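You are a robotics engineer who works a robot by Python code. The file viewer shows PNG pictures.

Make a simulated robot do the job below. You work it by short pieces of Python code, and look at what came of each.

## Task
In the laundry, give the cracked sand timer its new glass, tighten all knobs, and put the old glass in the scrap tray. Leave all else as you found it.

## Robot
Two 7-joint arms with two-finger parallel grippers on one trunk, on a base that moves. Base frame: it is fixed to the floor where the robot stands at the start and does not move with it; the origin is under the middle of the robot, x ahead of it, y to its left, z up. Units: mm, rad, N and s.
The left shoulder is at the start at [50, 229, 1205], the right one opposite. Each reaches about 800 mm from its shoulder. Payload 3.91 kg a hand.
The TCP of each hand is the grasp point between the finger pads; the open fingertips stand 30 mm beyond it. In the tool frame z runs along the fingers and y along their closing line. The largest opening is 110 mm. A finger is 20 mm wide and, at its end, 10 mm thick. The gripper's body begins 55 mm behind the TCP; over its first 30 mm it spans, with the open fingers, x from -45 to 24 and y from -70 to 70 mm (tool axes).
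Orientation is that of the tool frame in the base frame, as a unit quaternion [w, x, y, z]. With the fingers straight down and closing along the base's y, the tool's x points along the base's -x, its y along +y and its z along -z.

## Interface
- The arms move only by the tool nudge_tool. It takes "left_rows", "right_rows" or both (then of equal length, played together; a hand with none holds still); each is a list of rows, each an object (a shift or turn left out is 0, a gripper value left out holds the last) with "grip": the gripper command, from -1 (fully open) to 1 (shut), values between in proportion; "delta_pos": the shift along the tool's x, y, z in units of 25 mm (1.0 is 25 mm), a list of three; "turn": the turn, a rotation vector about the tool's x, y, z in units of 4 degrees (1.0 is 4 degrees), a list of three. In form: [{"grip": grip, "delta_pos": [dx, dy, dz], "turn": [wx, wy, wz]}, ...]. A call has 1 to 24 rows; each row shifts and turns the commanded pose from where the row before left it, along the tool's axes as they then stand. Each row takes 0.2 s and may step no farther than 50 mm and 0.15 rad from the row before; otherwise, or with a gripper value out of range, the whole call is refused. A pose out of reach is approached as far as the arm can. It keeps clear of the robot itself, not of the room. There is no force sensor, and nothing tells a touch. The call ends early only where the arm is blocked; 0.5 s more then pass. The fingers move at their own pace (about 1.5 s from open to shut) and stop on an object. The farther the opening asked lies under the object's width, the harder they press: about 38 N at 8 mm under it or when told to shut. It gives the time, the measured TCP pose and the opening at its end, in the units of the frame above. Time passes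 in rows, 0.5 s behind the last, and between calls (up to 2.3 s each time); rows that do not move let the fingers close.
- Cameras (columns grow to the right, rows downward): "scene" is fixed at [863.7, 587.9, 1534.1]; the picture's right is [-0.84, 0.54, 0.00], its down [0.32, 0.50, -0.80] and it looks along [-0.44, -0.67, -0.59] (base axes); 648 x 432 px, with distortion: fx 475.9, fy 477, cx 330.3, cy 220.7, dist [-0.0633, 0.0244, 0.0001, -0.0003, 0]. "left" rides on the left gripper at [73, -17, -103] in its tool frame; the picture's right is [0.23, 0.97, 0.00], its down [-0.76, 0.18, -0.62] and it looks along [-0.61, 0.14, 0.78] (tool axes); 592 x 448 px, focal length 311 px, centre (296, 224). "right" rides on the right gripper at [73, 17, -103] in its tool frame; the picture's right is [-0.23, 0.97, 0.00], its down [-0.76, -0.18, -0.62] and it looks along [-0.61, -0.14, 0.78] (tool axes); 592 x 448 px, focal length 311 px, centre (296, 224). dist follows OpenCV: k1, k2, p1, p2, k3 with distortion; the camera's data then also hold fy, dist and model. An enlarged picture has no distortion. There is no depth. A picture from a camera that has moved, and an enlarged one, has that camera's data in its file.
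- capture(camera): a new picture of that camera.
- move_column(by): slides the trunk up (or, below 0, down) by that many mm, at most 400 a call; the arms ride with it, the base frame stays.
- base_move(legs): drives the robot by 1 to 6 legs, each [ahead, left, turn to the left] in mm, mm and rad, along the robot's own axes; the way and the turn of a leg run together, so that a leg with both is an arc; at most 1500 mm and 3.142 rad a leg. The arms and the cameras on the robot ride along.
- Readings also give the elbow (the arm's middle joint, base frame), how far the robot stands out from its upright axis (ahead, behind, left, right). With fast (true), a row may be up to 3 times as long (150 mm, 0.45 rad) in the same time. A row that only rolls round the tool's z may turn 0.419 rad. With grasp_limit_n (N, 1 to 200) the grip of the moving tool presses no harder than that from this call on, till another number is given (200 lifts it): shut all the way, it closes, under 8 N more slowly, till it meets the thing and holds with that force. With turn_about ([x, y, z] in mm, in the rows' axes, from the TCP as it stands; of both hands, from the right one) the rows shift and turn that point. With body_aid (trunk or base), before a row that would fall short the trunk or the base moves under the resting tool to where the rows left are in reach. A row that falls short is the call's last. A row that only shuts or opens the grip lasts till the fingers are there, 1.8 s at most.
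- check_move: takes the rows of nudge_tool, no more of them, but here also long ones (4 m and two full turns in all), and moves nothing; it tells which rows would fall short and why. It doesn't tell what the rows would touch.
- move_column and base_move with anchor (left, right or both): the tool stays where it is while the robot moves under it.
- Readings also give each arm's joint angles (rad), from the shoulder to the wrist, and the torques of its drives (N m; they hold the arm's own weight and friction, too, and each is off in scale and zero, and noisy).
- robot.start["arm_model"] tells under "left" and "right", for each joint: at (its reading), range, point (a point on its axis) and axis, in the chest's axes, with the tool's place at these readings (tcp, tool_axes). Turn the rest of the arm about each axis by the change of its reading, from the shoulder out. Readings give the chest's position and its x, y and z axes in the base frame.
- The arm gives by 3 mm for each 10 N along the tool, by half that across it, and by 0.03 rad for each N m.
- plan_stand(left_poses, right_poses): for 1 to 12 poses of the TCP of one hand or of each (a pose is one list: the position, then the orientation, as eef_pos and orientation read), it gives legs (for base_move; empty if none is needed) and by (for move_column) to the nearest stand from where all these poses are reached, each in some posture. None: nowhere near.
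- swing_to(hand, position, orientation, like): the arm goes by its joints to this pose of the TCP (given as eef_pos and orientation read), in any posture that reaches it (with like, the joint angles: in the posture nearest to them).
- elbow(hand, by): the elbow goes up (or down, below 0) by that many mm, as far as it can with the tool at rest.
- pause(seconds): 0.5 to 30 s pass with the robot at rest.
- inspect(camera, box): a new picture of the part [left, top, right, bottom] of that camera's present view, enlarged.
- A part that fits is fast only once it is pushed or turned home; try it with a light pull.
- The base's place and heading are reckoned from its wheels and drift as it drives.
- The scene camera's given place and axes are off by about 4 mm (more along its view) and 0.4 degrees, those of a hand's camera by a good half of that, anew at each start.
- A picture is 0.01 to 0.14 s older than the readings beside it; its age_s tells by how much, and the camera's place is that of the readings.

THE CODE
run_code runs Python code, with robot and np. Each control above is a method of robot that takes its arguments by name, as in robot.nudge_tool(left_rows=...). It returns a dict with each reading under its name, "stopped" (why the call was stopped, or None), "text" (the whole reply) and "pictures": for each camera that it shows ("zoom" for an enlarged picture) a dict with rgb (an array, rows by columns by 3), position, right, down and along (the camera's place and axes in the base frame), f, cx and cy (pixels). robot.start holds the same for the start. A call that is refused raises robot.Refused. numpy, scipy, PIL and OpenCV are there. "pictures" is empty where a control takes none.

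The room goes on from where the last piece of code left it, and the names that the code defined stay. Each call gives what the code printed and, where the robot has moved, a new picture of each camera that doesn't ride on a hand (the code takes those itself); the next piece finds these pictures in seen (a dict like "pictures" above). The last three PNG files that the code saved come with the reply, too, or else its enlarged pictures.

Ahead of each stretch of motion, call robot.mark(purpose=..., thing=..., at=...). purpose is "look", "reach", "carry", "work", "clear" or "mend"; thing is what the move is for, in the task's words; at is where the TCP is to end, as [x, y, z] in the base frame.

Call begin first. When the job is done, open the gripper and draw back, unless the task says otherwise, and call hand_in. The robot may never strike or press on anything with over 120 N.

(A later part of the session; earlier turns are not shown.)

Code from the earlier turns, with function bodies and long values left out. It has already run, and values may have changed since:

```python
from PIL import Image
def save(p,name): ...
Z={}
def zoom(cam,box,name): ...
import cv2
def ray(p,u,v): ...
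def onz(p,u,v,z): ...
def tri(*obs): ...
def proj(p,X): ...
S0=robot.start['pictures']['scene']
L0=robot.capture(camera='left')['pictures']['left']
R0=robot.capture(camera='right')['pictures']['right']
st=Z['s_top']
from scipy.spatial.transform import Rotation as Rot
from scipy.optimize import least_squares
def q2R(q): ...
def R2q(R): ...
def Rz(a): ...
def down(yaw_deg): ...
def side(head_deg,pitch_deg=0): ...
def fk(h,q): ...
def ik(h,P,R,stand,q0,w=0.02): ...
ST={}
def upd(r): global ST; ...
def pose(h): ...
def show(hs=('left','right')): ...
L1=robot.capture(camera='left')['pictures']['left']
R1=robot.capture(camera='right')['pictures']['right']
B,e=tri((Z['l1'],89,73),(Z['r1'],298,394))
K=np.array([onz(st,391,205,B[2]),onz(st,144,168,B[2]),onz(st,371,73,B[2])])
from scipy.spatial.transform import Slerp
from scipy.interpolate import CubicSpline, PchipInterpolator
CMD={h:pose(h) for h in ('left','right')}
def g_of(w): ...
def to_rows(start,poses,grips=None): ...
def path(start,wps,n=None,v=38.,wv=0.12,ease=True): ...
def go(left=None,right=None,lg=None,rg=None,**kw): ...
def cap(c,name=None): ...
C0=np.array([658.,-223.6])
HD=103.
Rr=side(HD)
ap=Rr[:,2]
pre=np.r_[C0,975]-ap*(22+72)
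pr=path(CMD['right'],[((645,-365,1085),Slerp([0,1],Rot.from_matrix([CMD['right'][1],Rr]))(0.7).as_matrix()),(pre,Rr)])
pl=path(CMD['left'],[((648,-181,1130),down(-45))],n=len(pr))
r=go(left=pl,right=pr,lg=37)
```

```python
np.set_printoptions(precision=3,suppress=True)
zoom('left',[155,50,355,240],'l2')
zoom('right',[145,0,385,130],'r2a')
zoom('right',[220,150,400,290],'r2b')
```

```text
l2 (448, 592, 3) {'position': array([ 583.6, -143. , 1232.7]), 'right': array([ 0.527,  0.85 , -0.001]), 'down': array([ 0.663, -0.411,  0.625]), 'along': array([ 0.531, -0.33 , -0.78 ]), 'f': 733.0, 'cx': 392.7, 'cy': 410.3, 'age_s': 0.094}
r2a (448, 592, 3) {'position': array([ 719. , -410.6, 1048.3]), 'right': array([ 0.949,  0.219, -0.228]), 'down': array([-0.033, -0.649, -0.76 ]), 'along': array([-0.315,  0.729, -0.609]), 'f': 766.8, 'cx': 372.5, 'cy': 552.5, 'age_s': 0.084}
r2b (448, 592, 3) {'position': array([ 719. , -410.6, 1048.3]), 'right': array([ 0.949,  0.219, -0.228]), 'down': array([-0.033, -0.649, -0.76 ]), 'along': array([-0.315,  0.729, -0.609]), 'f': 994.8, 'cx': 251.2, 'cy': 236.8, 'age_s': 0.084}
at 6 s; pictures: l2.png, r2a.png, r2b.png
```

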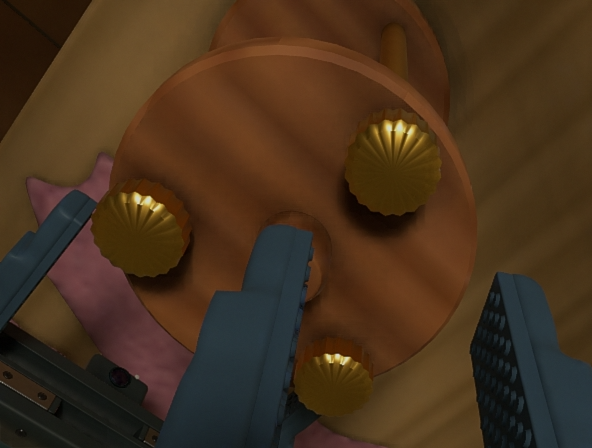

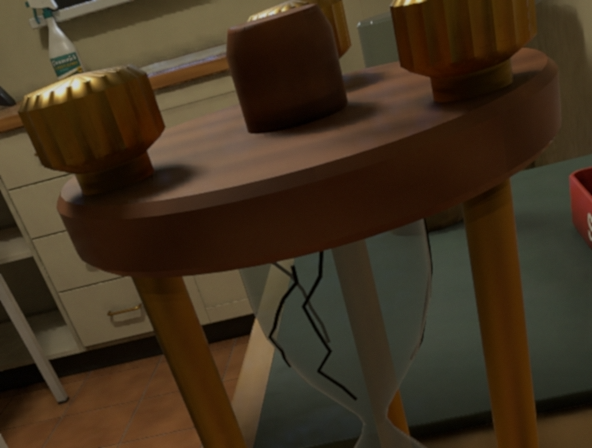

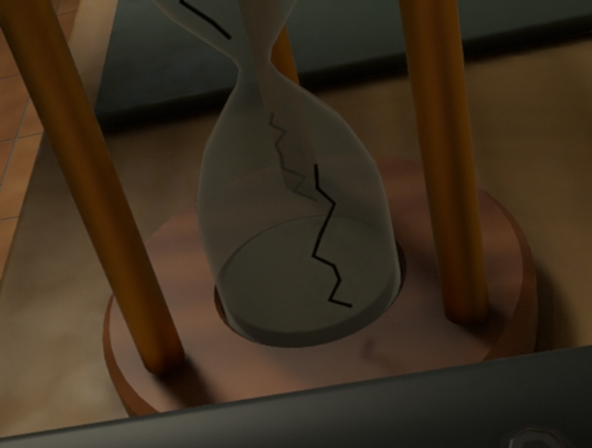

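```python
def draw(p,polys,name,pts=None,scale=1):
    im=np.ascontiguousarray(p['rgb']).copy()
    if scale!=1: im=cv2.resize(im,None,fx=scale,fy=scale,interpolation=cv2.INTER_CUBIC)
    for P,col in polys:
        uv=(proj(p,P)+0.0)*scale-0.5
        cv2.polylines(im,[np.round(uv*16).astype(np.int32)],False,col,1,cv2.LINE_AA,4)
    Image.fromarray(im).save(name+'.png')
def circ(c,r,n=72):
    a=np.linspace(0,2*np.pi,n+1);return np.c_[c[0]+r*np.cos(a),c[1]+r*np.sin(a),np.full(n+1,c[2])]
def fingers(p,R,w):
    out=[]
    for s in (-1,1):
        a=s*w/2;b=s*(w/2+10)
        out.append((np.array([[10,a,0],[10,a,30],[-10,a,30],[-10,a,0]])@R.T+p,(0,255,0)))
        out.append((np.array([[10,a,30],[10,b,30],[10,b,0]])@R.T+p,(255,255,0)))
    return out
TP={}
TP['l2']=pose('left');TP['r2']=pose('right')
zoom('left',[205,130,285,210],'lf1');zoom('left',[310,150,390,230],'lf2')
p,R=pose('left')
draw(Z['lf1'],fingers(p,R,36.9),'o1');draw(Z['lf2'],fingers(p,R,36.9),'o2')
a=np.hstack([np.array(Image.open('o1.png')),np.array(Image.open('o2.png'))]);Image.fromarray(a).save('o12.png')
p0=np.array(robot.start['left_eef_pos']);R0_=q2R(robot.start['left_orientation'])
draw(Z['l_timer'],fingers(p0,R0_,109.9),'o3')
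draw(Z['l1card'],fingers(np.array([696.1,-25.9,1236.2]),q2R([0.0,-0.001,1.0,0.0]),109.9),'o4')
import os
for f in ['o1','o2','lf1','lf2']: os.remove(f+'.png')
print(R.T@(Z['l2']['position']-p), R.T@Z['l2']['right'],R.T@Z['l2']['down'],R.T@Z['l2']['along'])
print(ST['left_orientation'])
```

```text
lf1 (448, 592, 3) {'position': array([ 583.6, -143. , 1232.7]), 'right': array([ 0.527,  0.85 , -0.001]), 'down': array([ 0.663, -0.411,  0.625]), 'along': array([ 0.531, -0.33 , -0.78 ]), 'f': 1740.9, 'cx': 581.6, 'cy': 526.4, 'age_s': 0.094}
lf2 (448, 592, 3) {'position': array([ 583.6, -143. , 1232.7]), 'right': array([ 0.527,  0.85 , -0.001]), 'down': array([ 0.663, -0.411,  0.625]), 'along': array([ 0.531, -0.33 , -0.78 ]), 'f': 1740.9, 'cx': -6.4, 'cy': 414.4, 'age_s': 0.094}
[  72.773  -19.332 -103.149] [0.228 0.974 0.001] [-0.761  0.179 -0.624] [-0.607  0.142  0.782]
[0.001, 0.383, 0.924, 0.0]
at 6 s; pictures: o12.png, o3.png, o4.png
```

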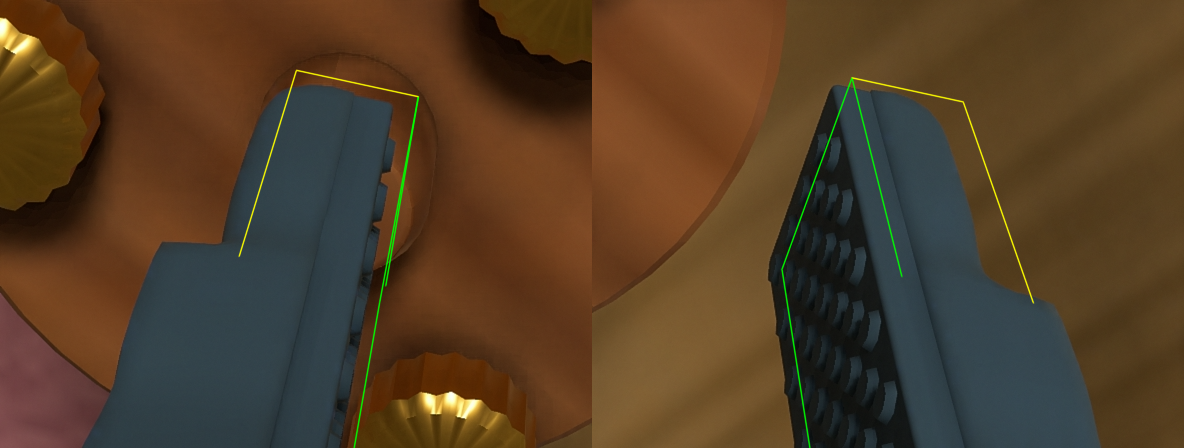

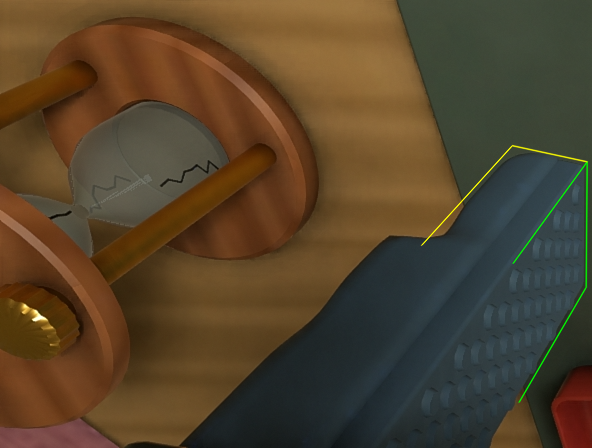

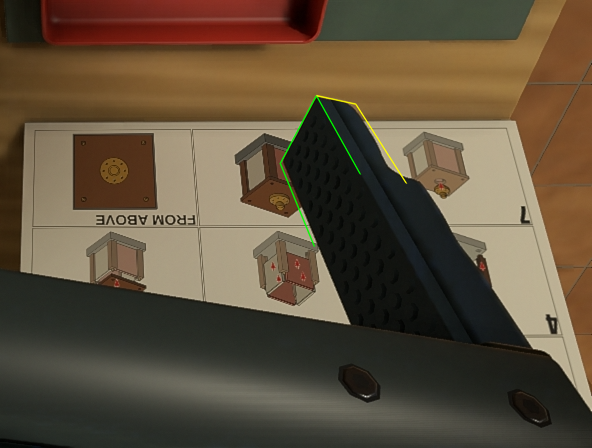

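```python
zoom('right',[130,165,220,255],'rf1');zoom('right',[385,115,475,205],'rf2')
a=np.hstack([Z['rf1']['rgb'],Z['rf2']['rgb']]);a=(255*(a/255.)**0.7).astype(np.uint8);Image.fromarray(a).save('o12.png')
for f in ['rf1','rf2']: os.remove(f+'.png')
p,R=pose('right');print(R.T@(Z['r2a']['position']-p))
print(Z['r2a']['right'].tolist(),Z['r2a']['down'].tolist(),Z['r2a']['along'].tolist())
print(ST['text'])
```

```text
rf1 (448, 592, 3) {'position': array([ 719. , -410.6, 1048.3]), 'right': array([ 0.949,  0.219, -0.228]), 'down': array([-0.033, -0.649, -0.76 ]), 'along': array([-0.315,  0.729, -0.609]), 'f': 1547.5, 'cx': 898.3, 'cy': 293.7, 'age_s': 0.084}
rf2 (448, 592, 3) {'position': array([ 719. , -410.6, 1048.3]), 'right': array([ 0.949,  0.219, -0.228]), 'down': array([-0.033, -0.649, -0.76 ]), 'along': array([-0.315,  0.729, -0.609]), 'f': 1547.5, 'cx': -371.0, 'cy': 542.6, 'age_s': 0.084}
[  73.273   15.388 -102.373]
[0.9487, 0.2191, -0.2282] [-0.0329, -0.649, -0.7601] [-0.3146, 0.7286, -0.6085]
time: 6.3
left_eef_pos: [648.9, -180.9, 1129.7]
left_orientation: [0.001, 0.383, 0.924, 0.0]
left_opening: 36.9
left_joint angles: [2.056, 0.124, -1.794, 1.524, -1.079, 1.452, -2.615]
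left_joint torques: [11.9, 2.55, 5.3, -2.49, 0.07, -0.13, 0.06]
left_elbow: [552.1, 106.6, 1346.1]
right_eef_pos: [681.0, -314.4, 974.9]
right_orientation: [-0.553, 0.44, 0.554, 0.44]
right_opening: 110.0
right_joint angles: [0.932, 0.857, -1.299, 1.269, -0.274, 1.395, -1.908]
right_joint torques: [13.05, 3.72, 6.6, 2.15, 1.09, 0.44, -0.01]
right_elbow: [458.0, -596.3, 1078.5]
left joints allow a turn about the tool's z of: [0.349, -6.109]
right joints allow a turn about the tool's z of: [5.411, -1.222]
trunk travel left (down, up): [-425.0, 78.0]
robot x, y, heading: [230.0, -146.4, -0.002]
stands out: [544.0, 295.0, 307.0, 515.0]
chest position: [228.6, -145.9, 1205.4]
chest axes: [[1.0, 0.002, 0.0], [-0.002, 1.0, 0.0], [0.0, 0.0, 1.0]]
at 6 s; pictures: o12.png
```

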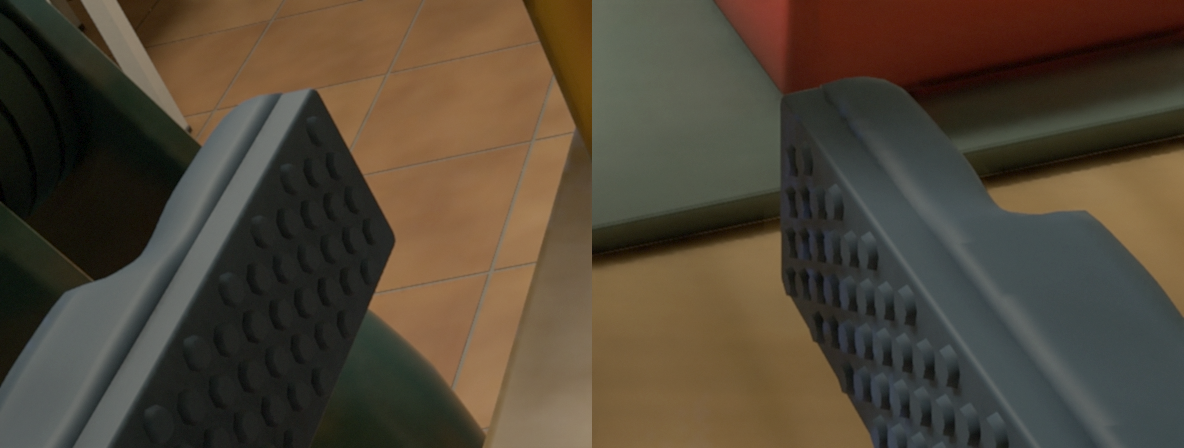

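```python
def camR(p): return np.c_[p['right'],p['down'],p['along']]
def orth(M):
    u,s,vt=np.linalg.svd(M);return u@vt
GP={'left':np.array([73.,-17.4,-103]),'right':np.array([73.,17,-103])}
GR={'left':orth(TP['l2'][1].T@camR(Z['l2'])),'right':orth(TP['r2'][1].T@camR(Z['r2a']))}
GR['left']=orth(GR['left']+R0_.T@camR(L0)+q2R([0,-.001,1,0]).T@camR(L1))
GR['right']=orth(GR['right']+q2R(robot.start['right_orientation']).T@camR(R0)+q2R([0,-.001,1,0]).T@camR(R1))
print(GR)
def toolpose(h,pic,tp):
    Rc=orth(camR(pic)@GR[h].T);R=orth(Rc+tp[1])
    return (tp[0]+pic['position']-R@GP[h])/2,R
VIEW={'l1':('left',toolpose('left',L1,(np.array([696.1,-25.9,1236.2]),q2R([0,-.001,1,0])))),
      'r1':('right',toolpose('right',R1,(np.array([528.0,-330.2,1199.6]),q2R([0,-.001,1,0])))),
      'l2':('left',toolpose('left',Z['l2'],TP['l2'])),'r2':('right',toolpose('right',Z['r2a'],TP['r2']))}
def nrm(name,u,v):
    p=Z[name];return np.array([(u+.5-p['cx'])/p['f'],(v+.5-p['cy'])/p['f']])
OBS=[('l2','l2','At',394,166,2),('l2','l2','Ct',137,237,2),('l2','l2','Bt',335,383,2),('l2','l2','Ab',394,36,3),
 ('l1','l1','Bt',89,73,3),('r1','r1','Ct',251,251,2),('r1','r1','Bt',298,394,2),('r1','r1','Cb',176,95,3),('r1','r1','Ab',317,106,3),
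 ('r2','r2b','Cb',163,360,3),('r2','r2b','Bb',466,308,3),('r2','r2a','Cp',116,181,3),('r2','r2a','Bp',472,89,3),('r2','r2a','Op',298,113,4),('r2','r2a','Ct',87,82,4),
 ('s','s_top','At',391,204,2),('s','s_top','Bt',144,167,2),('s','s_top','Ct',371,72,2),('s','s_base','Ab',434,271,2),('s','s_base','Bb',200,229,2),('s','s_top','Op',309,195,3)]
FOBS=[('left','lf1',-1,1,36.9,392,102),('left','lf2',1,1,36.9,243,85),('left','lf2',1,-1,36.9,177,277),('left','l_timer',-1,1,109.9,584,166),('left','l_timer',-1,-1,109.9,584,283),
 ('left','l1card',1,1,109.9,319,97),('left','l1card',1,-1,109.9,284,160),
 ('right','rf1',-1,1,110,315,89),('right','rf1',-1,-1,110,396,240),('right','rf2',1,1,110,190,96),('right','rf2',1,-1,110,190,280)]
def mount(h,m): return GP[h]+m[:3],Rot.from_rotvec(m[3:]).as_matrix()@GR[h]
def tpt(T,n):
    cx,cy,th,rp,zt,zp,zb=T
    z={'t':zt,'p':zp,'b':zb}[n[1]]
    if n[0]=='O': return np.array([cx,cy,z])
    a=th+{'A':0,'C':1,'B':2}[n[0]]*2*np.pi/3
    return np.array([cx+rp*np.cos(a),cy+rp*np.sin(a),z])
def bundle(OBS,VIEW,nT=1):
    vn=list(VIEW)
    def unpack(x):
        return x[:7],{'left':x[7:13],'right':x[13:19]},x[19:25],x[25:28],{v:x[28+6*i:34+6*i] for i,v in enumerate(vn)}
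    def res(x):
        T,M,S,F,V=unpack(x);r=[]
        for v,pic,n,u,w,sg in OBS:
            X=tpt(T,n)
            if v=='s': c=S0['position']+S[:3];Rc=Rot.from_rotvec(S[3:]).as_matrix()@camR(S0)
            else:
                h,(p,R)=VIEW[v];p=p+V[v][:3];R=Rot.from_rotvec(V[v][3:]).as_matrix()@R
                mp,mR=mount(h,M[h]);c=p+R@mp;Rc=R@mR
            Y=Rc.T@(X-c);r+=list((Y[:2]/Y[2]-nrm(pic,u,w))*Z[pic]['f']/sg)
        for h,pic,s,sx,w,u,v in FOBS:
            X=np.array([sx*(10+F[0]),s*(w/2+F[1]),30+F[2]]);mp,mR=mount(h,M[h]);Y=mR.T@(X-mp)
            r+=list((Y[:2]/Y[2]-nrm(pic,u,v))*Z[pic]['f']/2.)
        for h in M: r+=list(M[h][:3]/2)+list(M[h][3:]/0.004)
        r+=list(S[:3]/6)+list(S[3:]/0.008)+list(F/0.5)
        for v in V: r+=list(V[v][:3]/0.6)+list(V[v][3:]/0.0015)
        return np.array(r)
    x0=np.zeros(28+6*len(vn));x0[:7]=[658,-224,1.8,44,1035,1015,875]
    s=least_squares(res,x0,x_scale='jac');cov=np.linalg.inv(s.jac.T@s.jac)
    print('cost',2*s.cost,len(s.fun)-len(x0));print(np.round(s.fun[:2*len(OBS)+2*len(FOBS)],1))
    print('sd',np.sqrt(np.diag(cov))[:19])
    return unpack(s.x)
T,M,S,F,V=bundle(OBS,VIEW)
print('T',T,np.degrees(T[2]));print(M,S,F,V)
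for n in ['At','Bt','Ct']: print(n,tpt(T,n))
```

```text
{'left': array([[ 0.228, -0.761, -0.607],
       [ 0.974,  0.178,  0.142],
       [ 0.   , -0.624,  0.782]]), 'right': array([[-0.227, -0.762, -0.606],
       [ 0.974, -0.178, -0.142],
       [-0.   , -0.623,  0.783]])}
cost 46.46910946827973 57
[-0.2  0.3  0.2 -0.9 -0.1  1.3 -0.1 -0.8  0.3 -0.4  0.1  0.2  0.4  0.2
 -0.5  0.2  0.  -0.2  0.5 -0.4  0.2 -0.   0.6 -0.4  0.2 -0.6 -0.3  0.7
 -1.5  1.6 -0.7  0.   0.2 -0.  -0.5 -0.2  0.1 -0.1  0.4  0.1  0.8  0.5
  0.9  1.3  0.3  0.7  0.3 -3.1 -0.9 -0.8 -1.2  1.2 -0.6  0.4 -0.4  1.5
 -0.3 -0.9  0.5  0.4 -0.2 -0.9  0.1  1.2]
sd [0.502 0.555 0.005 0.216 0.66  0.659 0.928 0.567 0.488 0.719 0.003 0.003
 0.002 0.443 0.492 0.619 0.003 0.003 0.002]
T [ 653.994 -222.389    1.802   43.835 1039.834 1022.639  878.109] 103.23196749410042
{'left': array([ 1.116, -0.374, -2.067,  0.002,  0.003,  0.002]), 'right': array([ 1.824,  1.531, -0.425, -0.003, -0.002, -0.004])} [ 2.699 -1.69  -2.978  0.006  0.008  0.005] [-0.234  0.601 -0.049] {'l1': array([-0.169,  0.094, -0.102,  0.   ,  0.   , -0.   ]), 'r1': array([ 0.165,  0.099,  0.166,  0.   , -0.   ,  0.   ]), 'l2': array([ 0.028, -0.131,  0.198,  0.   ,  0.   , -0.   ]), 'r2': array([-0.052, -0.046, -0.233,  0.   , -0.001,  0.   ])}
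At [ 643.961 -179.718 1039.834]
Bt [ 695.965 -235.035 1039.834]
Ct [ 622.057 -252.414 1039.834]
at 6 s; pictures: none, as the robot has not moved
```

```python
def vcam(h,p,R,f=310.9):
    mp,mR=mount(h,M[h]);Rc=R@mR
    return dict(position=p+R@mp,right=Rc[:,0],down=Rc[:,1],along=Rc[:,2],f=f,cx=296,cy=224)
HD=np.degrees(T[2]);Rr=side(HD);ap=Rr[:,2]
hold=np.r_[T[:2],987]-ap*(21.9+12)
c=vcam('right',hold,Rr)
for n in ['At','Bt','Ct','Op','Ob']: print(n,proj(c,tpt(T,n)))
off=VIEW['r2'][1][0]+V['r2'][:3]-CMD['right'][0];print('offset est',off)
robot.mark(purpose='reach',thing='sand timer frame',at=hold.tolist())
pr=path(CMD['right'],[(hold-ap*35,Rr),(hold-0.5*off,Rr)],v=18)
r=go(right=pr,rg=110)
cap('right','R3');cap('left','L3')
```

```text
At [[269.032  40.65 ]]
Bt [[368.456  43.381]]
Ct [[155.098  97.78 ]]
Op [[273.479 101.972]]
Ob [[327.806 304.769]]
offset est [ 0.919  0.826 -0.239]
  right err [ 0.006 -0.798  0.281] [-0.0009, -0.0011, 0.0005] open 110.0 q7 -1.855 tq7 -0.04
at 8 s; pictures: scene, R3.png, L3.png
```

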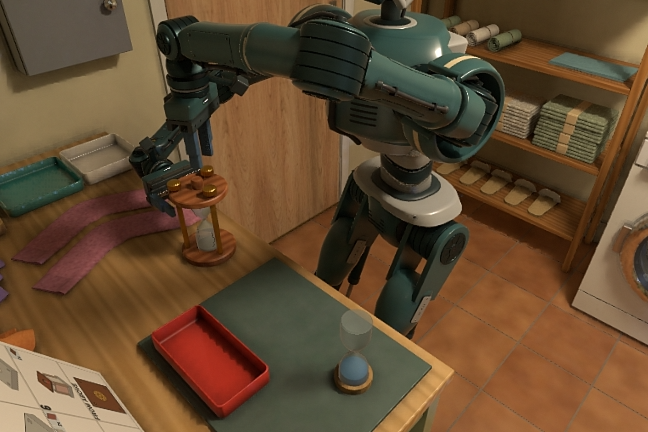

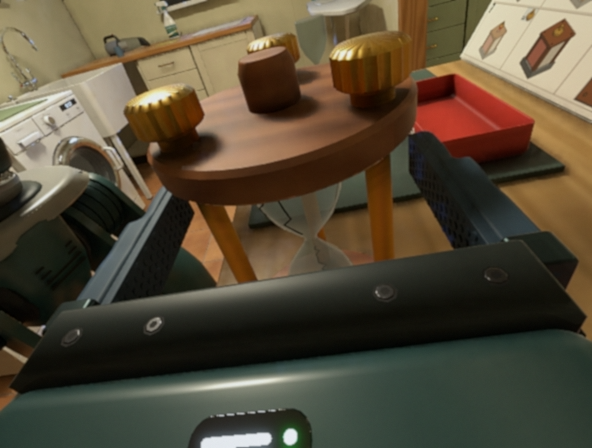

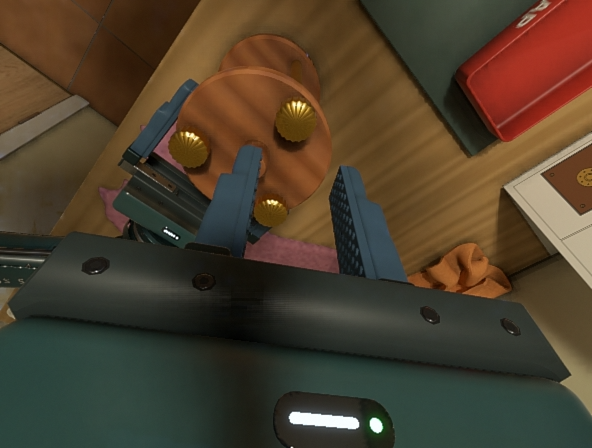

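```python
robot.mark(purpose='work',thing='hold the sand timer frame',at=CMD['right'][0].tolist())
r=go(right=[CMD['right']],rg=78)
show()
zoom('left',[155,50,355,240],'l3')
zoom('right',[110,15,430,225],'r3')
```

```text
right err [ 0.206 -0.798  0.181] [0.0, 0.0, -0.0043] open 86.5 q7 -1.854 tq7 -0.08
left t 8.4 [ 648.9 -180.7 1129.7] z [0.002, -0.001, -1.0] x [-0.708, 0.706, -0.002] open 36.9 
   q [ 2.056  0.126 -1.794  1.524 -1.079  1.452 -2.613] tq [11.7   2.41  5.4  -2.83  0.06 -0.05  0.01]
right t 8.4 [ 661.5 -256.6  987.3] z [-0.225, 0.974, 0.0] x [0.0, 0.0, 1.0] open 86.5 
   q [ 0.916  0.838 -1.29   1.456 -0.3    1.201 -1.854] tq [12.66  3.17  6.43  2.79  0.89  0.38 -0.08]
l3 (448, 592, 3) {'position': array([ 583.7, -142.9, 1232.8]), 'right': array([ 0.527,  0.85 , -0.001]), 'down': array([ 0.663, -0.411,  0.625]), 'along': array([ 0.531, -0.33 , -0.78 ]), 'f': 733.0, 'cx': 392.7, 'cy': 410.3, 'age_s': 0.079}
r3 (448, 592, 3) {'position': array([ 701.1, -353.3, 1061.3]), 'right': array([ 0.949,  0.219, -0.227]), 'down': array([-0.033, -0.647, -0.761]), 'along': array([-0.313,  0.73 , -0.608]), 'f': 575.1, 'cx': 344.1, 'cy': 414.4, 'age_s': 0.103}
at 8 s; pictures: scene, l3.png, r3.png
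```

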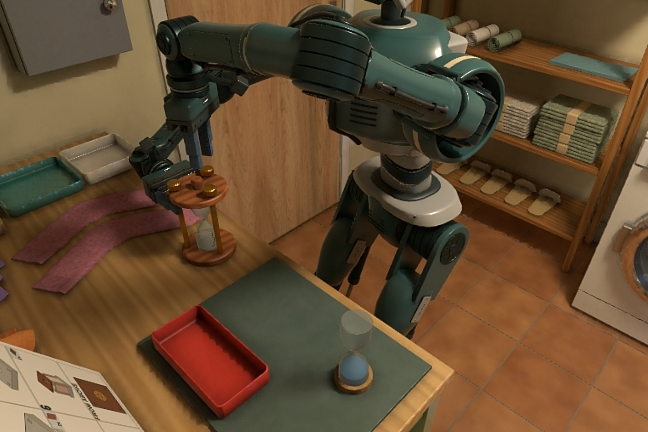

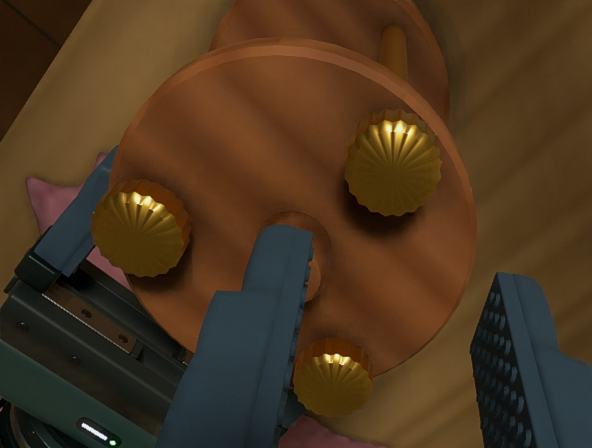

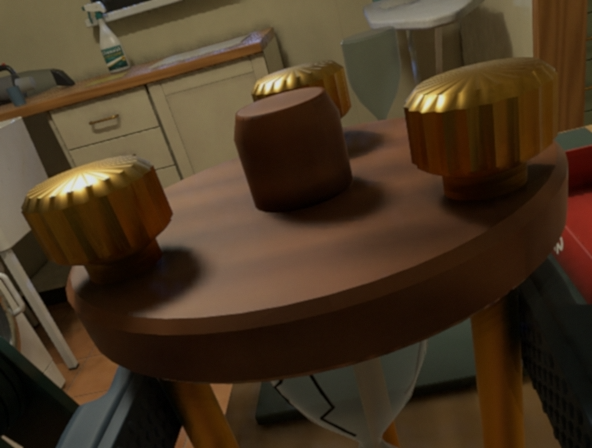

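```python
def cal(name,h,tp=None):
    """picture with calibrated camera pose"""
    pic=Z[name];p,R=tp if tp is not None else toolpose(h,pic,pose(h))
    c=vcam(h,p,R);q=dict(pic);q.update(position=c['position'],right=c['right'],down=c['down'],along=c['along']);q['tp']=(p,R);return q
def scal(name):
    pic=Z[name] if isinstance(name,str) else name;q=dict(pic);Rc=Rot.from_rotvec(S[3:]).as_matrix()@camR(S0)
    q.update(position=S0['position']+S[:3],right=Rc[:,0],down=Rc[:,1],along=Rc[:,2]);return q
r3=cal('r3','right');RT=r3['tp']
G=(0,255,0);Y=(255,255,0);CY=(0,255,255)
pl=[]
for n in 'ABC':
    k=tpt(T,n+'p')
    pl+=[(circ(k,8),G),(circ(np.r_[k[:2],1028.5],13),Y),(circ(np.r_[k[:2],1038.5],13),CY)]
o=tpt(T,'Op');pl+=[(circ(o,12),G),(circ(o+[0,0,20],10),G),(circ(o,55),Y),(circ(o-[0,0,13],57),Y)]
draw(r3,pl,'o1',scale=2)
draw(cal('l3','left'),pl,'o2',scale=2)
```

```text
at 8 s; pictures: o1.png, o2.png
```

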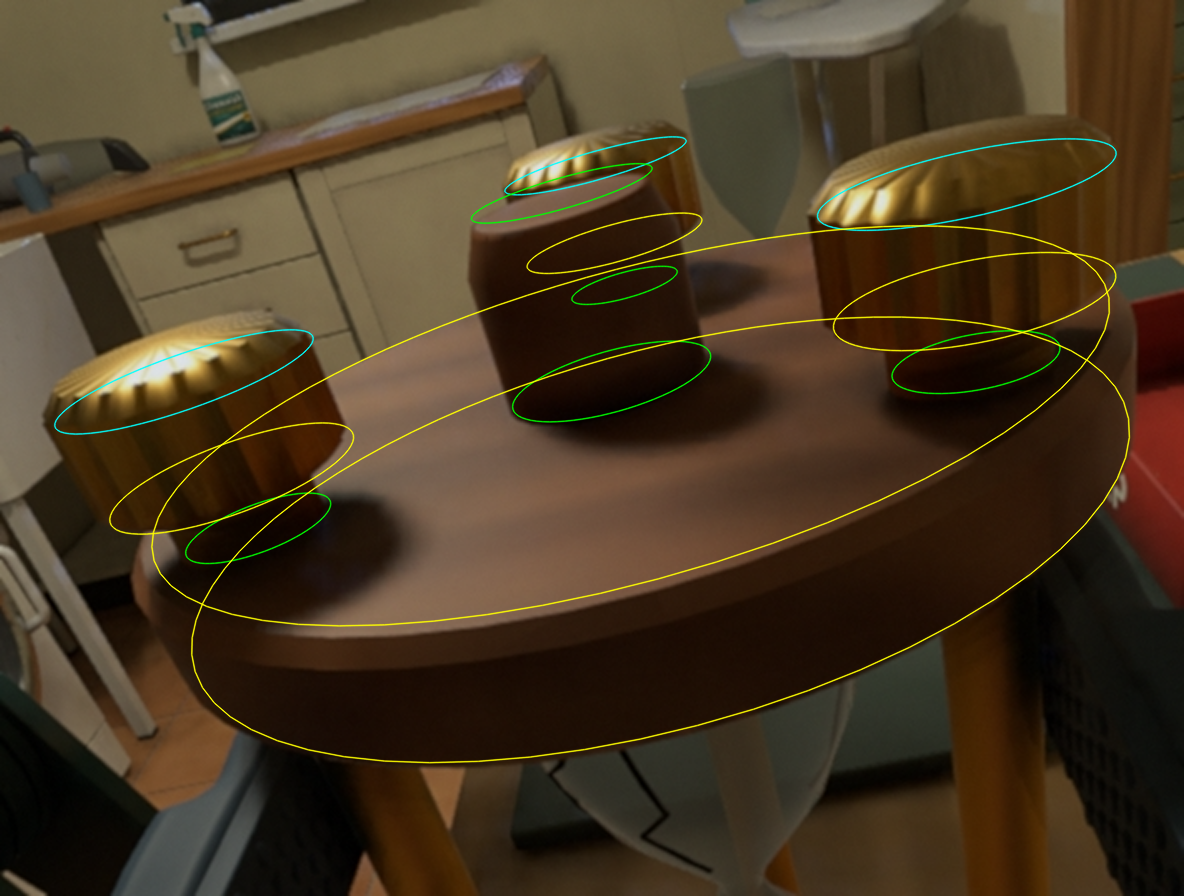

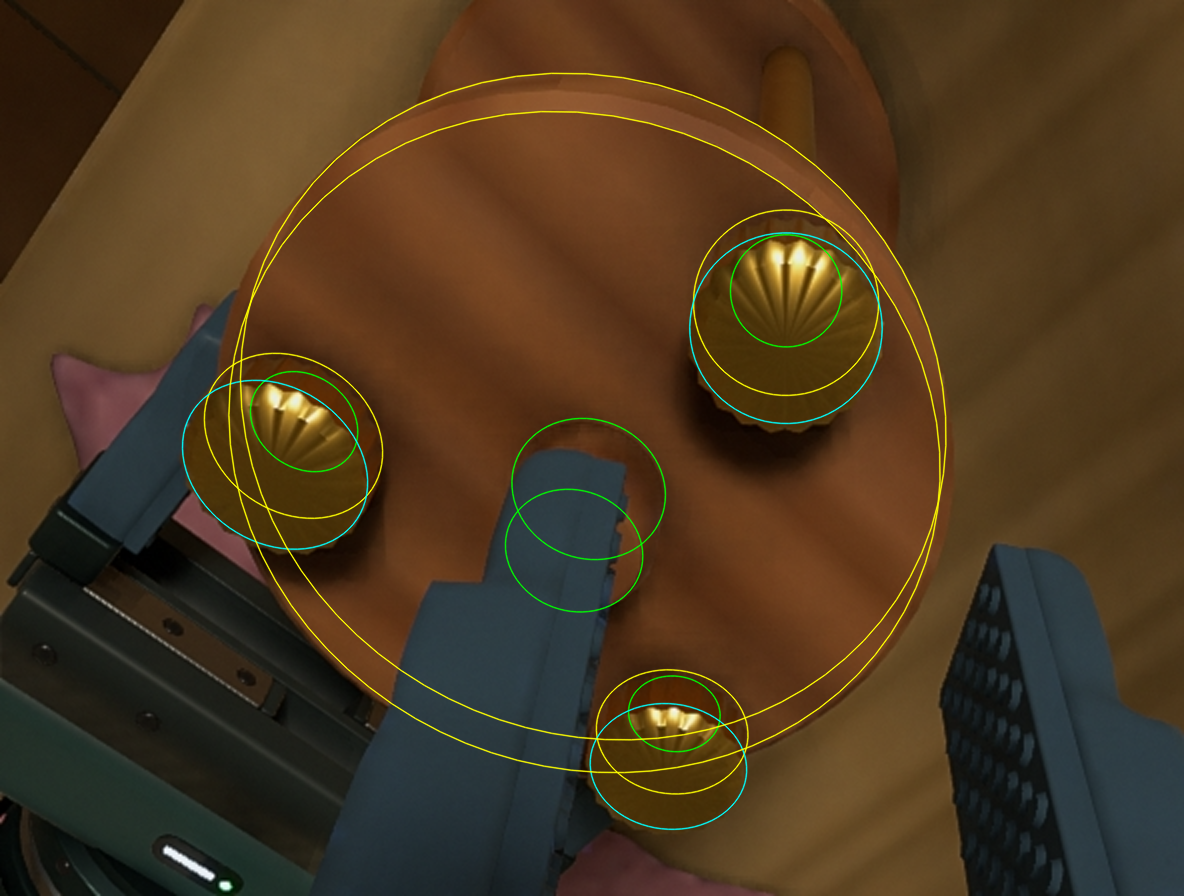

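```python
KN={n:tpt(T,n+'p')[:2] for n in 'ABC'}
ZK=1056.5
offL=np.array([0.,-0.5,0])
Y0=-57.
tgt=np.r_[KN['A'],ZK]-offL
robot.mark(purpose='reach',thing='first knob',at=tgt.tolist())
r=go(left=path(CMD['left'],[(tgt+[0,0,28],down(Y0)),(tgt,down(Y0))],v=18),lg=36)
print(ST['text'].split('left joints')[1][:60])
def look(tag,box_l=(215,90,375,230)):
    r=robot.inspect(camera='left',box=list(box_l));Z['l'+tag]=r['pictures']['zoom']
    r=robot.inspect(camera='right',box=[110,0,430,225]);Z['r'+tag]=r['pictures']['zoom']
    r=robot.inspect(camera='scene',box=[150,145,250,215]);Z['s'+tag]=r['pictures']['zoom']
    lc=cal('l'+tag,'left');Z['l'+tag+'c']=lc
    Z['r'+tag+'c']=cal('r'+tag,'right',RT)
    print('left pose est - cmd',lc['tp'][0]-CMD['left'][0],' right read',pose('right')[0],ST['right_opening'],ST['right_orientation'])
    return lc,Z['r'+tag+'c'],scal('s'+tag)
def knobmodel(xy,dz=0):
    return [(circ(np.r_[xy,1022.6+dz],8),G),(circ(np.r_[xy,1039.3+dz],13.2),CY)]
lc,rc,sc=look('4')
draw(lc,knobmodel(KN['A']),'o1');save(rc,'o2.png');save(sc,'o3.png')
```

```text
left err [-0.461 -0.882 -0.5  ] [-0.0027, -0.0008, 0.0005] open 36.9 q7 -2.758 tq7 0.04
 allow a turn about the tool's z of: [0.175, -6.283]
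trunk t
left pose est - cmd [-0.299 -1.246 -0.561]  right read [ 661.4 -256.6  987.3] 86.5 [0.554, -0.439, -0.554, -0.439]
at 10 s; pictures: scene, o1.png, o2.png, o3.png
```

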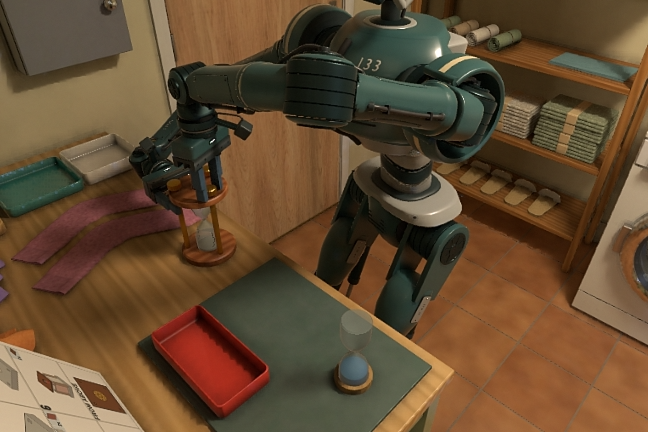

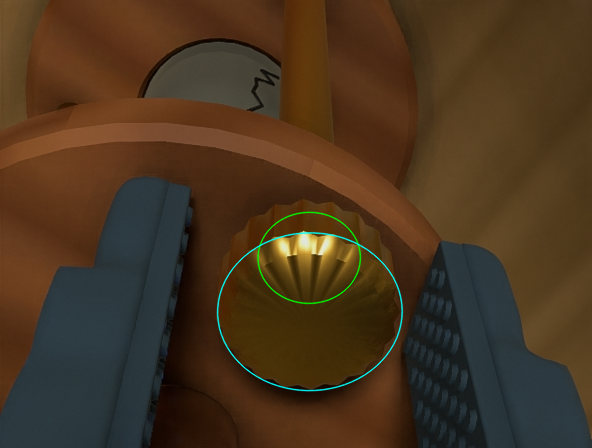

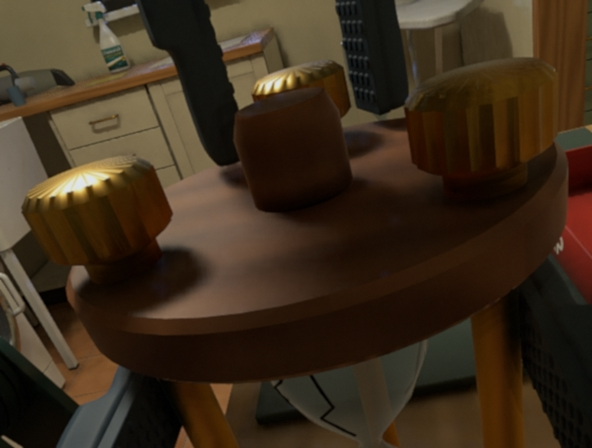

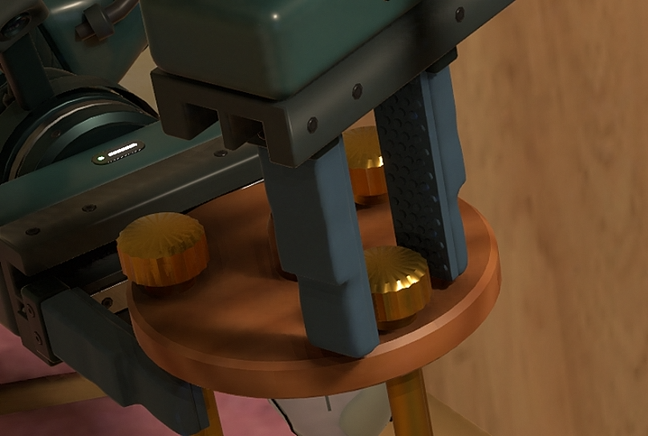

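```python
YAW={'left':Y0}
def twist(deg,dz=0.,step=0.36,dxy=(0,0),first=0.35):
    """poses for a roll of deg about base z (ccw positive), rising dz"""
    a=np.radians(deg);n=int(np.ceil(abs(a)/step))+1
    w=np.ones(n)
    if n>=3: w[0]=first;w[-1]=0.5
    if n>=6: w[1]=0.75
    while abs(a)*w.max()/w.sum()>0.41: w=np.r_[w[:2],1,w[2:]]
    t=np.cumsum(w)/w.sum();p,R=CMD['left']
    return [(p+np.r_[dxy,dz]*x,Rz(a*x)@R) for x in t]
def yaw_now():
    x=CMD['left'][1][:,0];return np.degrees(np.arctan2(-x[1],-x[0]))
robot.mark(purpose='work',thing='unscrew first knob',at=(CMD['left'][0]+[0.3,0.7,2]).tolist())
p,R=CMD['left']
r=go(left=[(p+[0.3,0.7,0.3],R),(p+[0.3,0.7,0.3],R)],lg=16)
ps=twist(320,1.5)
print(robot.check_move(left_rows=to_rows(CMD['left'],ps))['text'])
try:
    r=go(left=ps)
except robot.Refused as e:
    print('refused',e)
show()
lc,rc,sc=look('5')
draw(lc,knobmodel(KN['A']),'o1');save(rc,'o2.png');save(sc,'o3.png')
```

```text
left err [ 0.939 -0.682  0.2  ] [-0.0027, -0.0008, 0.0005] open 24.5 q7 -2.759 tq7 0.02
every row is in reach
  left err [ 0.439 -1.282 -0.3  ] [-0.0015, -0.0013, 0.0062] open 24.5 q7 2.513 tq7 0.08
left t 14.9 [ 644.7 -179.8 1058. ] z [0.001, -0.001, -1.0] x [0.116, 0.993, -0.001] open 24.5 
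   q [ 2.334 -0.105 -2.335  1.606 -0.614  0.955  2.513] tq [11.47  4.99  1.73 -4.36 -0.22  0.3   0.08]
right t 14.9 [ 661.2 -256.1  987.4] z [-0.223, 0.975, -0.002] x [0.002, 0.002, 1.0] open 86.5 
   q [ 0.916  0.838 -1.292  1.457 -0.3    1.197 -1.854] tq [13.09  4.1   6.44  2.63  0.8   0.38 -0.03]
left pose est - cmd [ 0.357 -1.553 -0.902]  right read [ 661.2 -256.1  987.4] 86.5 [-0.553, 0.442, 0.553, 0.44]
at 15 s; pictures: scene, o1.png, o2.png, o3.png
```

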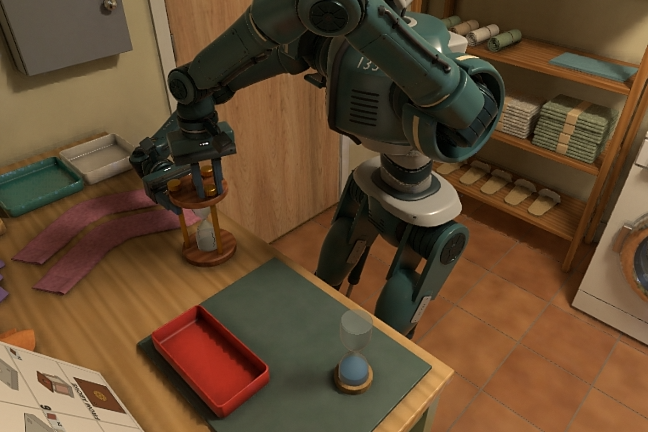

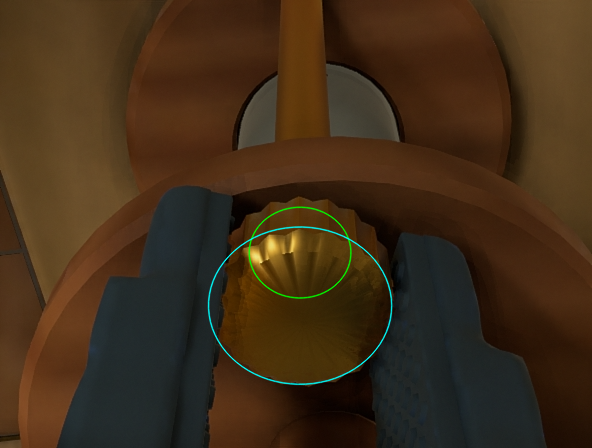

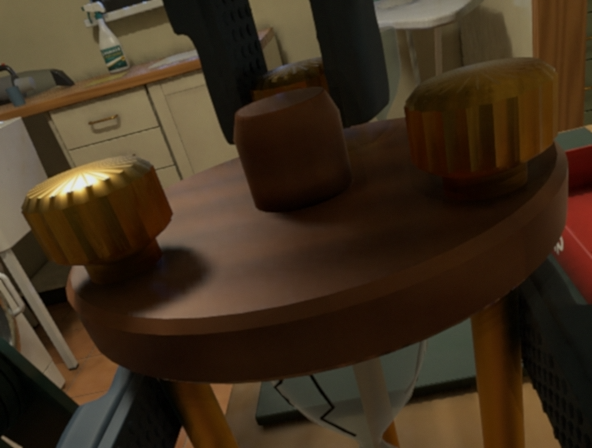

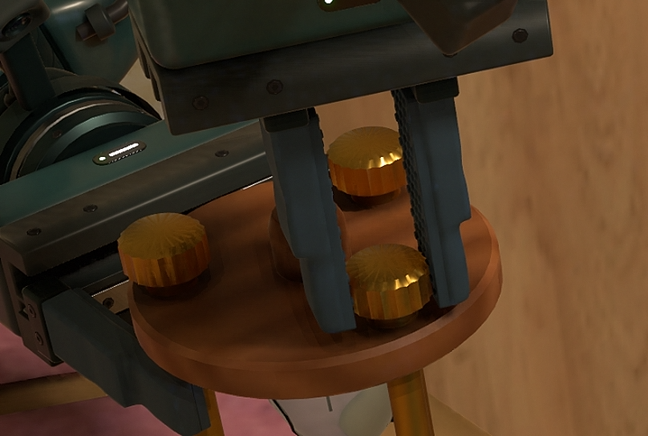

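```python
def crop(name,box,s=5,gam=0.7):
    a=Z[name]['rgb'][box[1]:box[3],box[0]:box[2]];a=cv2.resize(a,None,fx=s,fy=s,interpolation=cv2.INTER_CUBIC);return (255*(a/255.)**gam).astype(np.uint8)
def grid(a,step=50):
    a=a.copy();a[::step,::3]=(0,255,0);return a
Image.fromarray(grid(np.hstack([crop('s4',(335,230,450,345)),crop('s5',(335,230,450,345))]))).save('o1.png')
Image.fromarray(grid(np.hstack([crop('r4',(240,45,370,145),4),crop('r5',(240,45,370,145),4)]))).save('o2.png')
print(ST['text'])
```

```text
time: 14.9
left_eef_pos: [644.7, -179.8, 1058.0]
left_orientation: [0.001, 0.747, 0.665, 0.0]
left_opening: 24.5
left_joint angles: [2.334, -0.105, -2.335, 1.606, -0.614, 0.955, 2.513]
left_joint torques: [11.47, 4.99, 1.73, -4.36, -0.22, 0.3, 0.08]
left_elbow: [509.9, 40.5, 1407.8]
right_eef_pos: [661.2, -256.1, 987.4]
right_orientation: [-0.553, 0.442, 0.553, 0.44]
right_opening: 86.5
right_joint angles: [0.916, 0.838, -1.292, 1.457, -0.3, 1.197, -1.854]
right_joint torques: [13.09, 4.1, 6.44, 2.63, 0.8, 0.38, -0.03]
right_elbow: [458.9, -590.2, 1073.3]
left joints allow a turn about the tool's z of: [5.76, -0.698]
trunk travel left (down, up): [-425.0, 78.0]
robot x, y, heading: [230.0, -146.4, -0.002]
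stands out: [524.0, 295.0, 295.0, 515.0]
chest position: [229.0, -143.7, 1205.1]
chest axes: [[1.0, 0.002, 0.0001], [-0.002, 1.0, 0.0001], [-0.0001, -0.0001, 1.0]]
at 15 s; pictures: o1.png, o2.png
```

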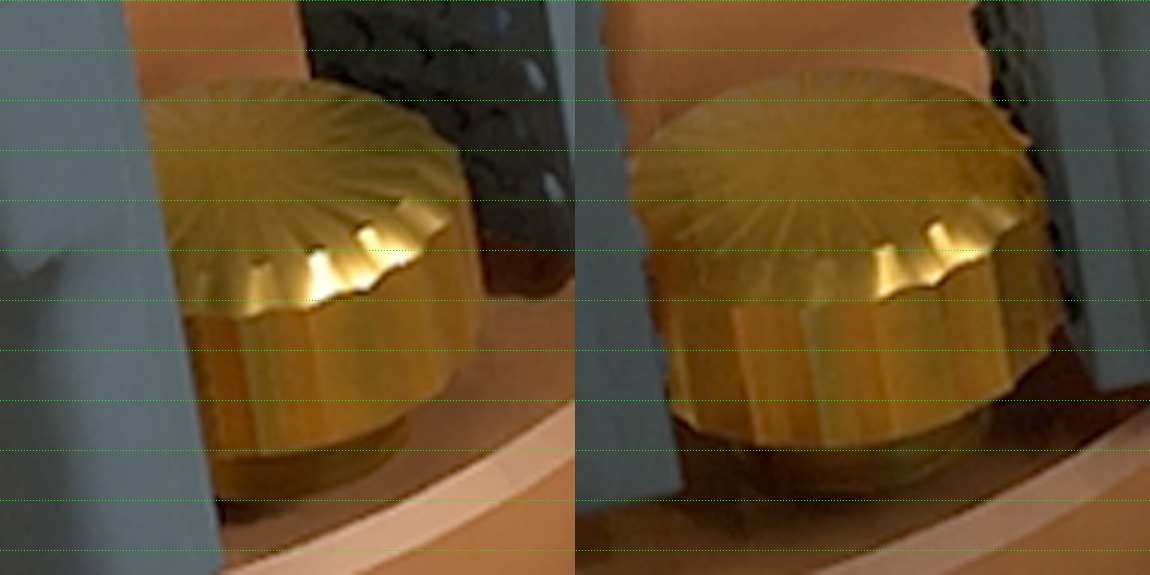

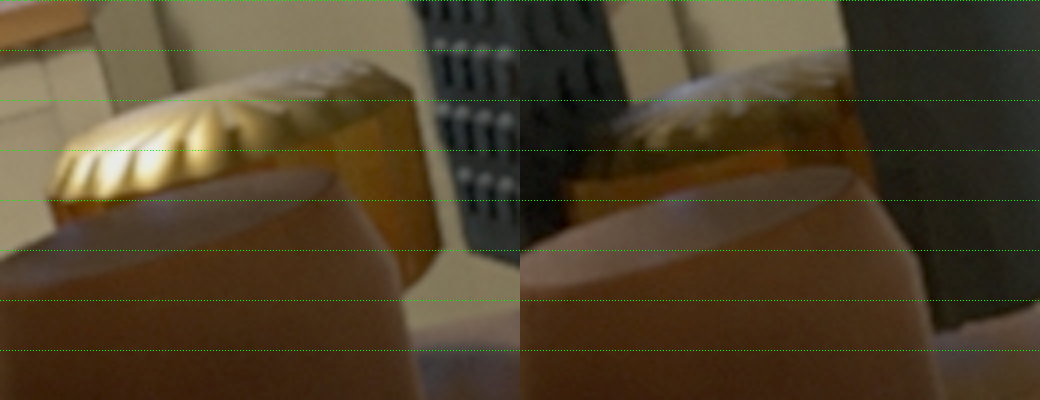

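```python
def rewind(deg,dz=0.,w=33.5,dxy=(0,0),close=16):
    p,R=CMD['left'];ps=twist(deg,dz,step=0.40,dxy=dxy,first=0.6)
    ps=[(p,R)]+ps+[ps[-1]]
    return go(left=ps,lg=[w]*(len(ps)-1)+[close])
robot.mark(purpose='work',thing='unscrew first knob',at=(CMD['left'][0]+[0,0,2]).tolist())
r=rewind(-320,-0.6,dxy=(0,0.3))
print(np.array(ST['left_joint angles']))
r=go(left=twist(320,2.5))
print(np.array(ST['left_joint angles']))
lc,rc,sc=look('6')
Image.fromarray(grid(np.hstack([crop('s5',(335,220,450,345)),crop('s6',(335,220,450,345))]))).save('o1.png')
draw(lc,knobmodel(KN['A'],1.8),'o2');save(rc,'o3.png')
```

```text
left err [-0.561 -0.382 -0.2  ] [0.0, 0.0, -0.0023] open 25.1 q7 -2.717 tq7 0.07
[ 1.791  0.161 -1.688  1.606 -1.353  1.482 -2.717]
  left err [ 0.039 -1.382 -1.1  ] [-0.0015, -0.0013, -0.0038] open 25.1 q7 2.534 tq7 0.04
[ 2.316 -0.082 -2.307  1.607 -0.66   0.974  2.534]
left pose est - cmd [-0.142 -1.742 -0.753]  right read [ 661.5 -256.2  987.4] 86.5 [0.554, -0.439, -0.553, -0.44]
at 23 s; pictures: scene, o1.png, o2.png, o3.png
```

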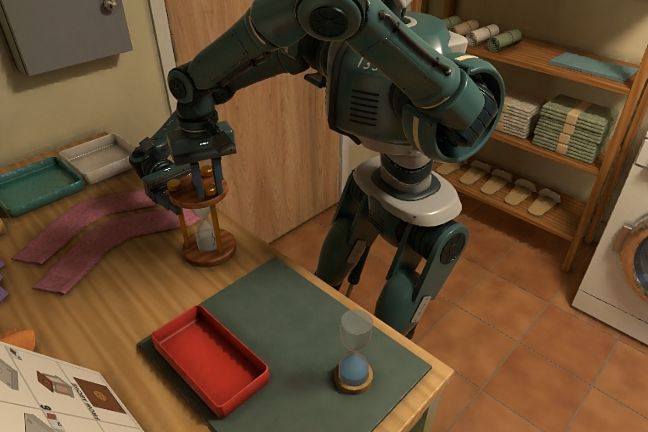

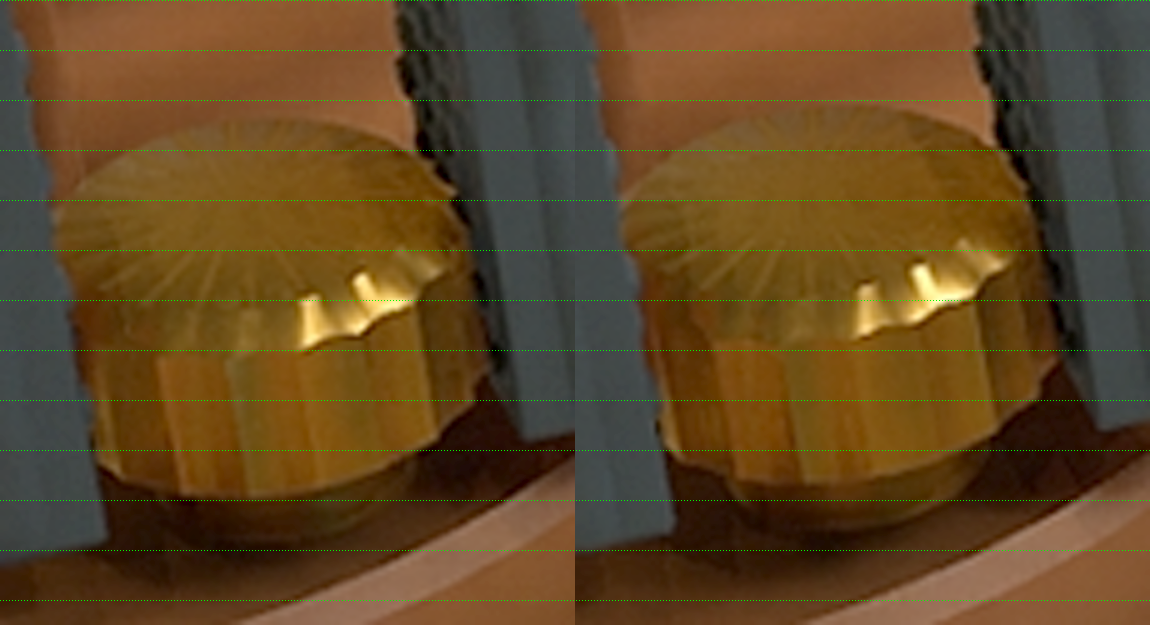

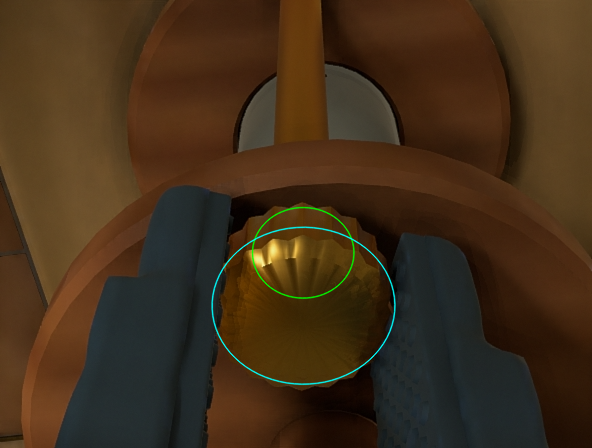

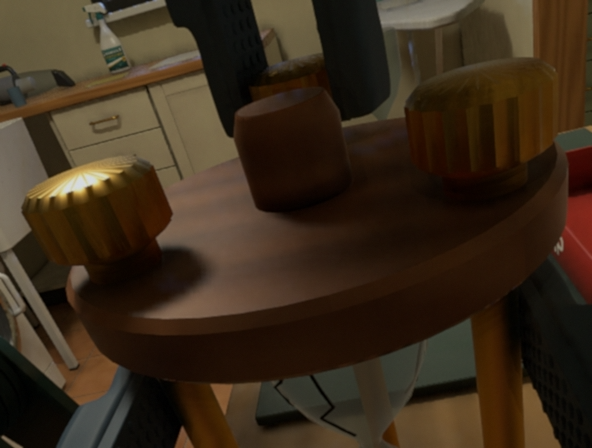

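```python
r=rewind(-320,-1.5)
r=go(left=twist(320,3.0))
lc,rc,sc=look('7')
Image.fromarray(grid(np.hstack([crop('s6',(335,220,450,345)),crop('s7',(335,220,450,345))]))).save('o1.png')
draw(lc,knobmodel(KN['A'],2.8),'o2');save(rc,'o3.png')
```

```text
left err [-0.061 -1.682  1.7  ] [0.0045, -0.0002, 0.0005] open 25.1 q7 -2.712 tq7 0.08
  left err [ 0.339 -0.982 -0.8  ] [-0.0071, -0.001, 0.0062] open 24.6 q7 2.545 tq7 0.05
left pose est - cmd [ 0.567 -2.215 -0.765]  right read [ 660.8 -254.9  988. ] 86.5 [-0.553, 0.441, 0.554, 0.44]
at 31 s; pictures: scene, o1.png, o2.png, o3.png
```

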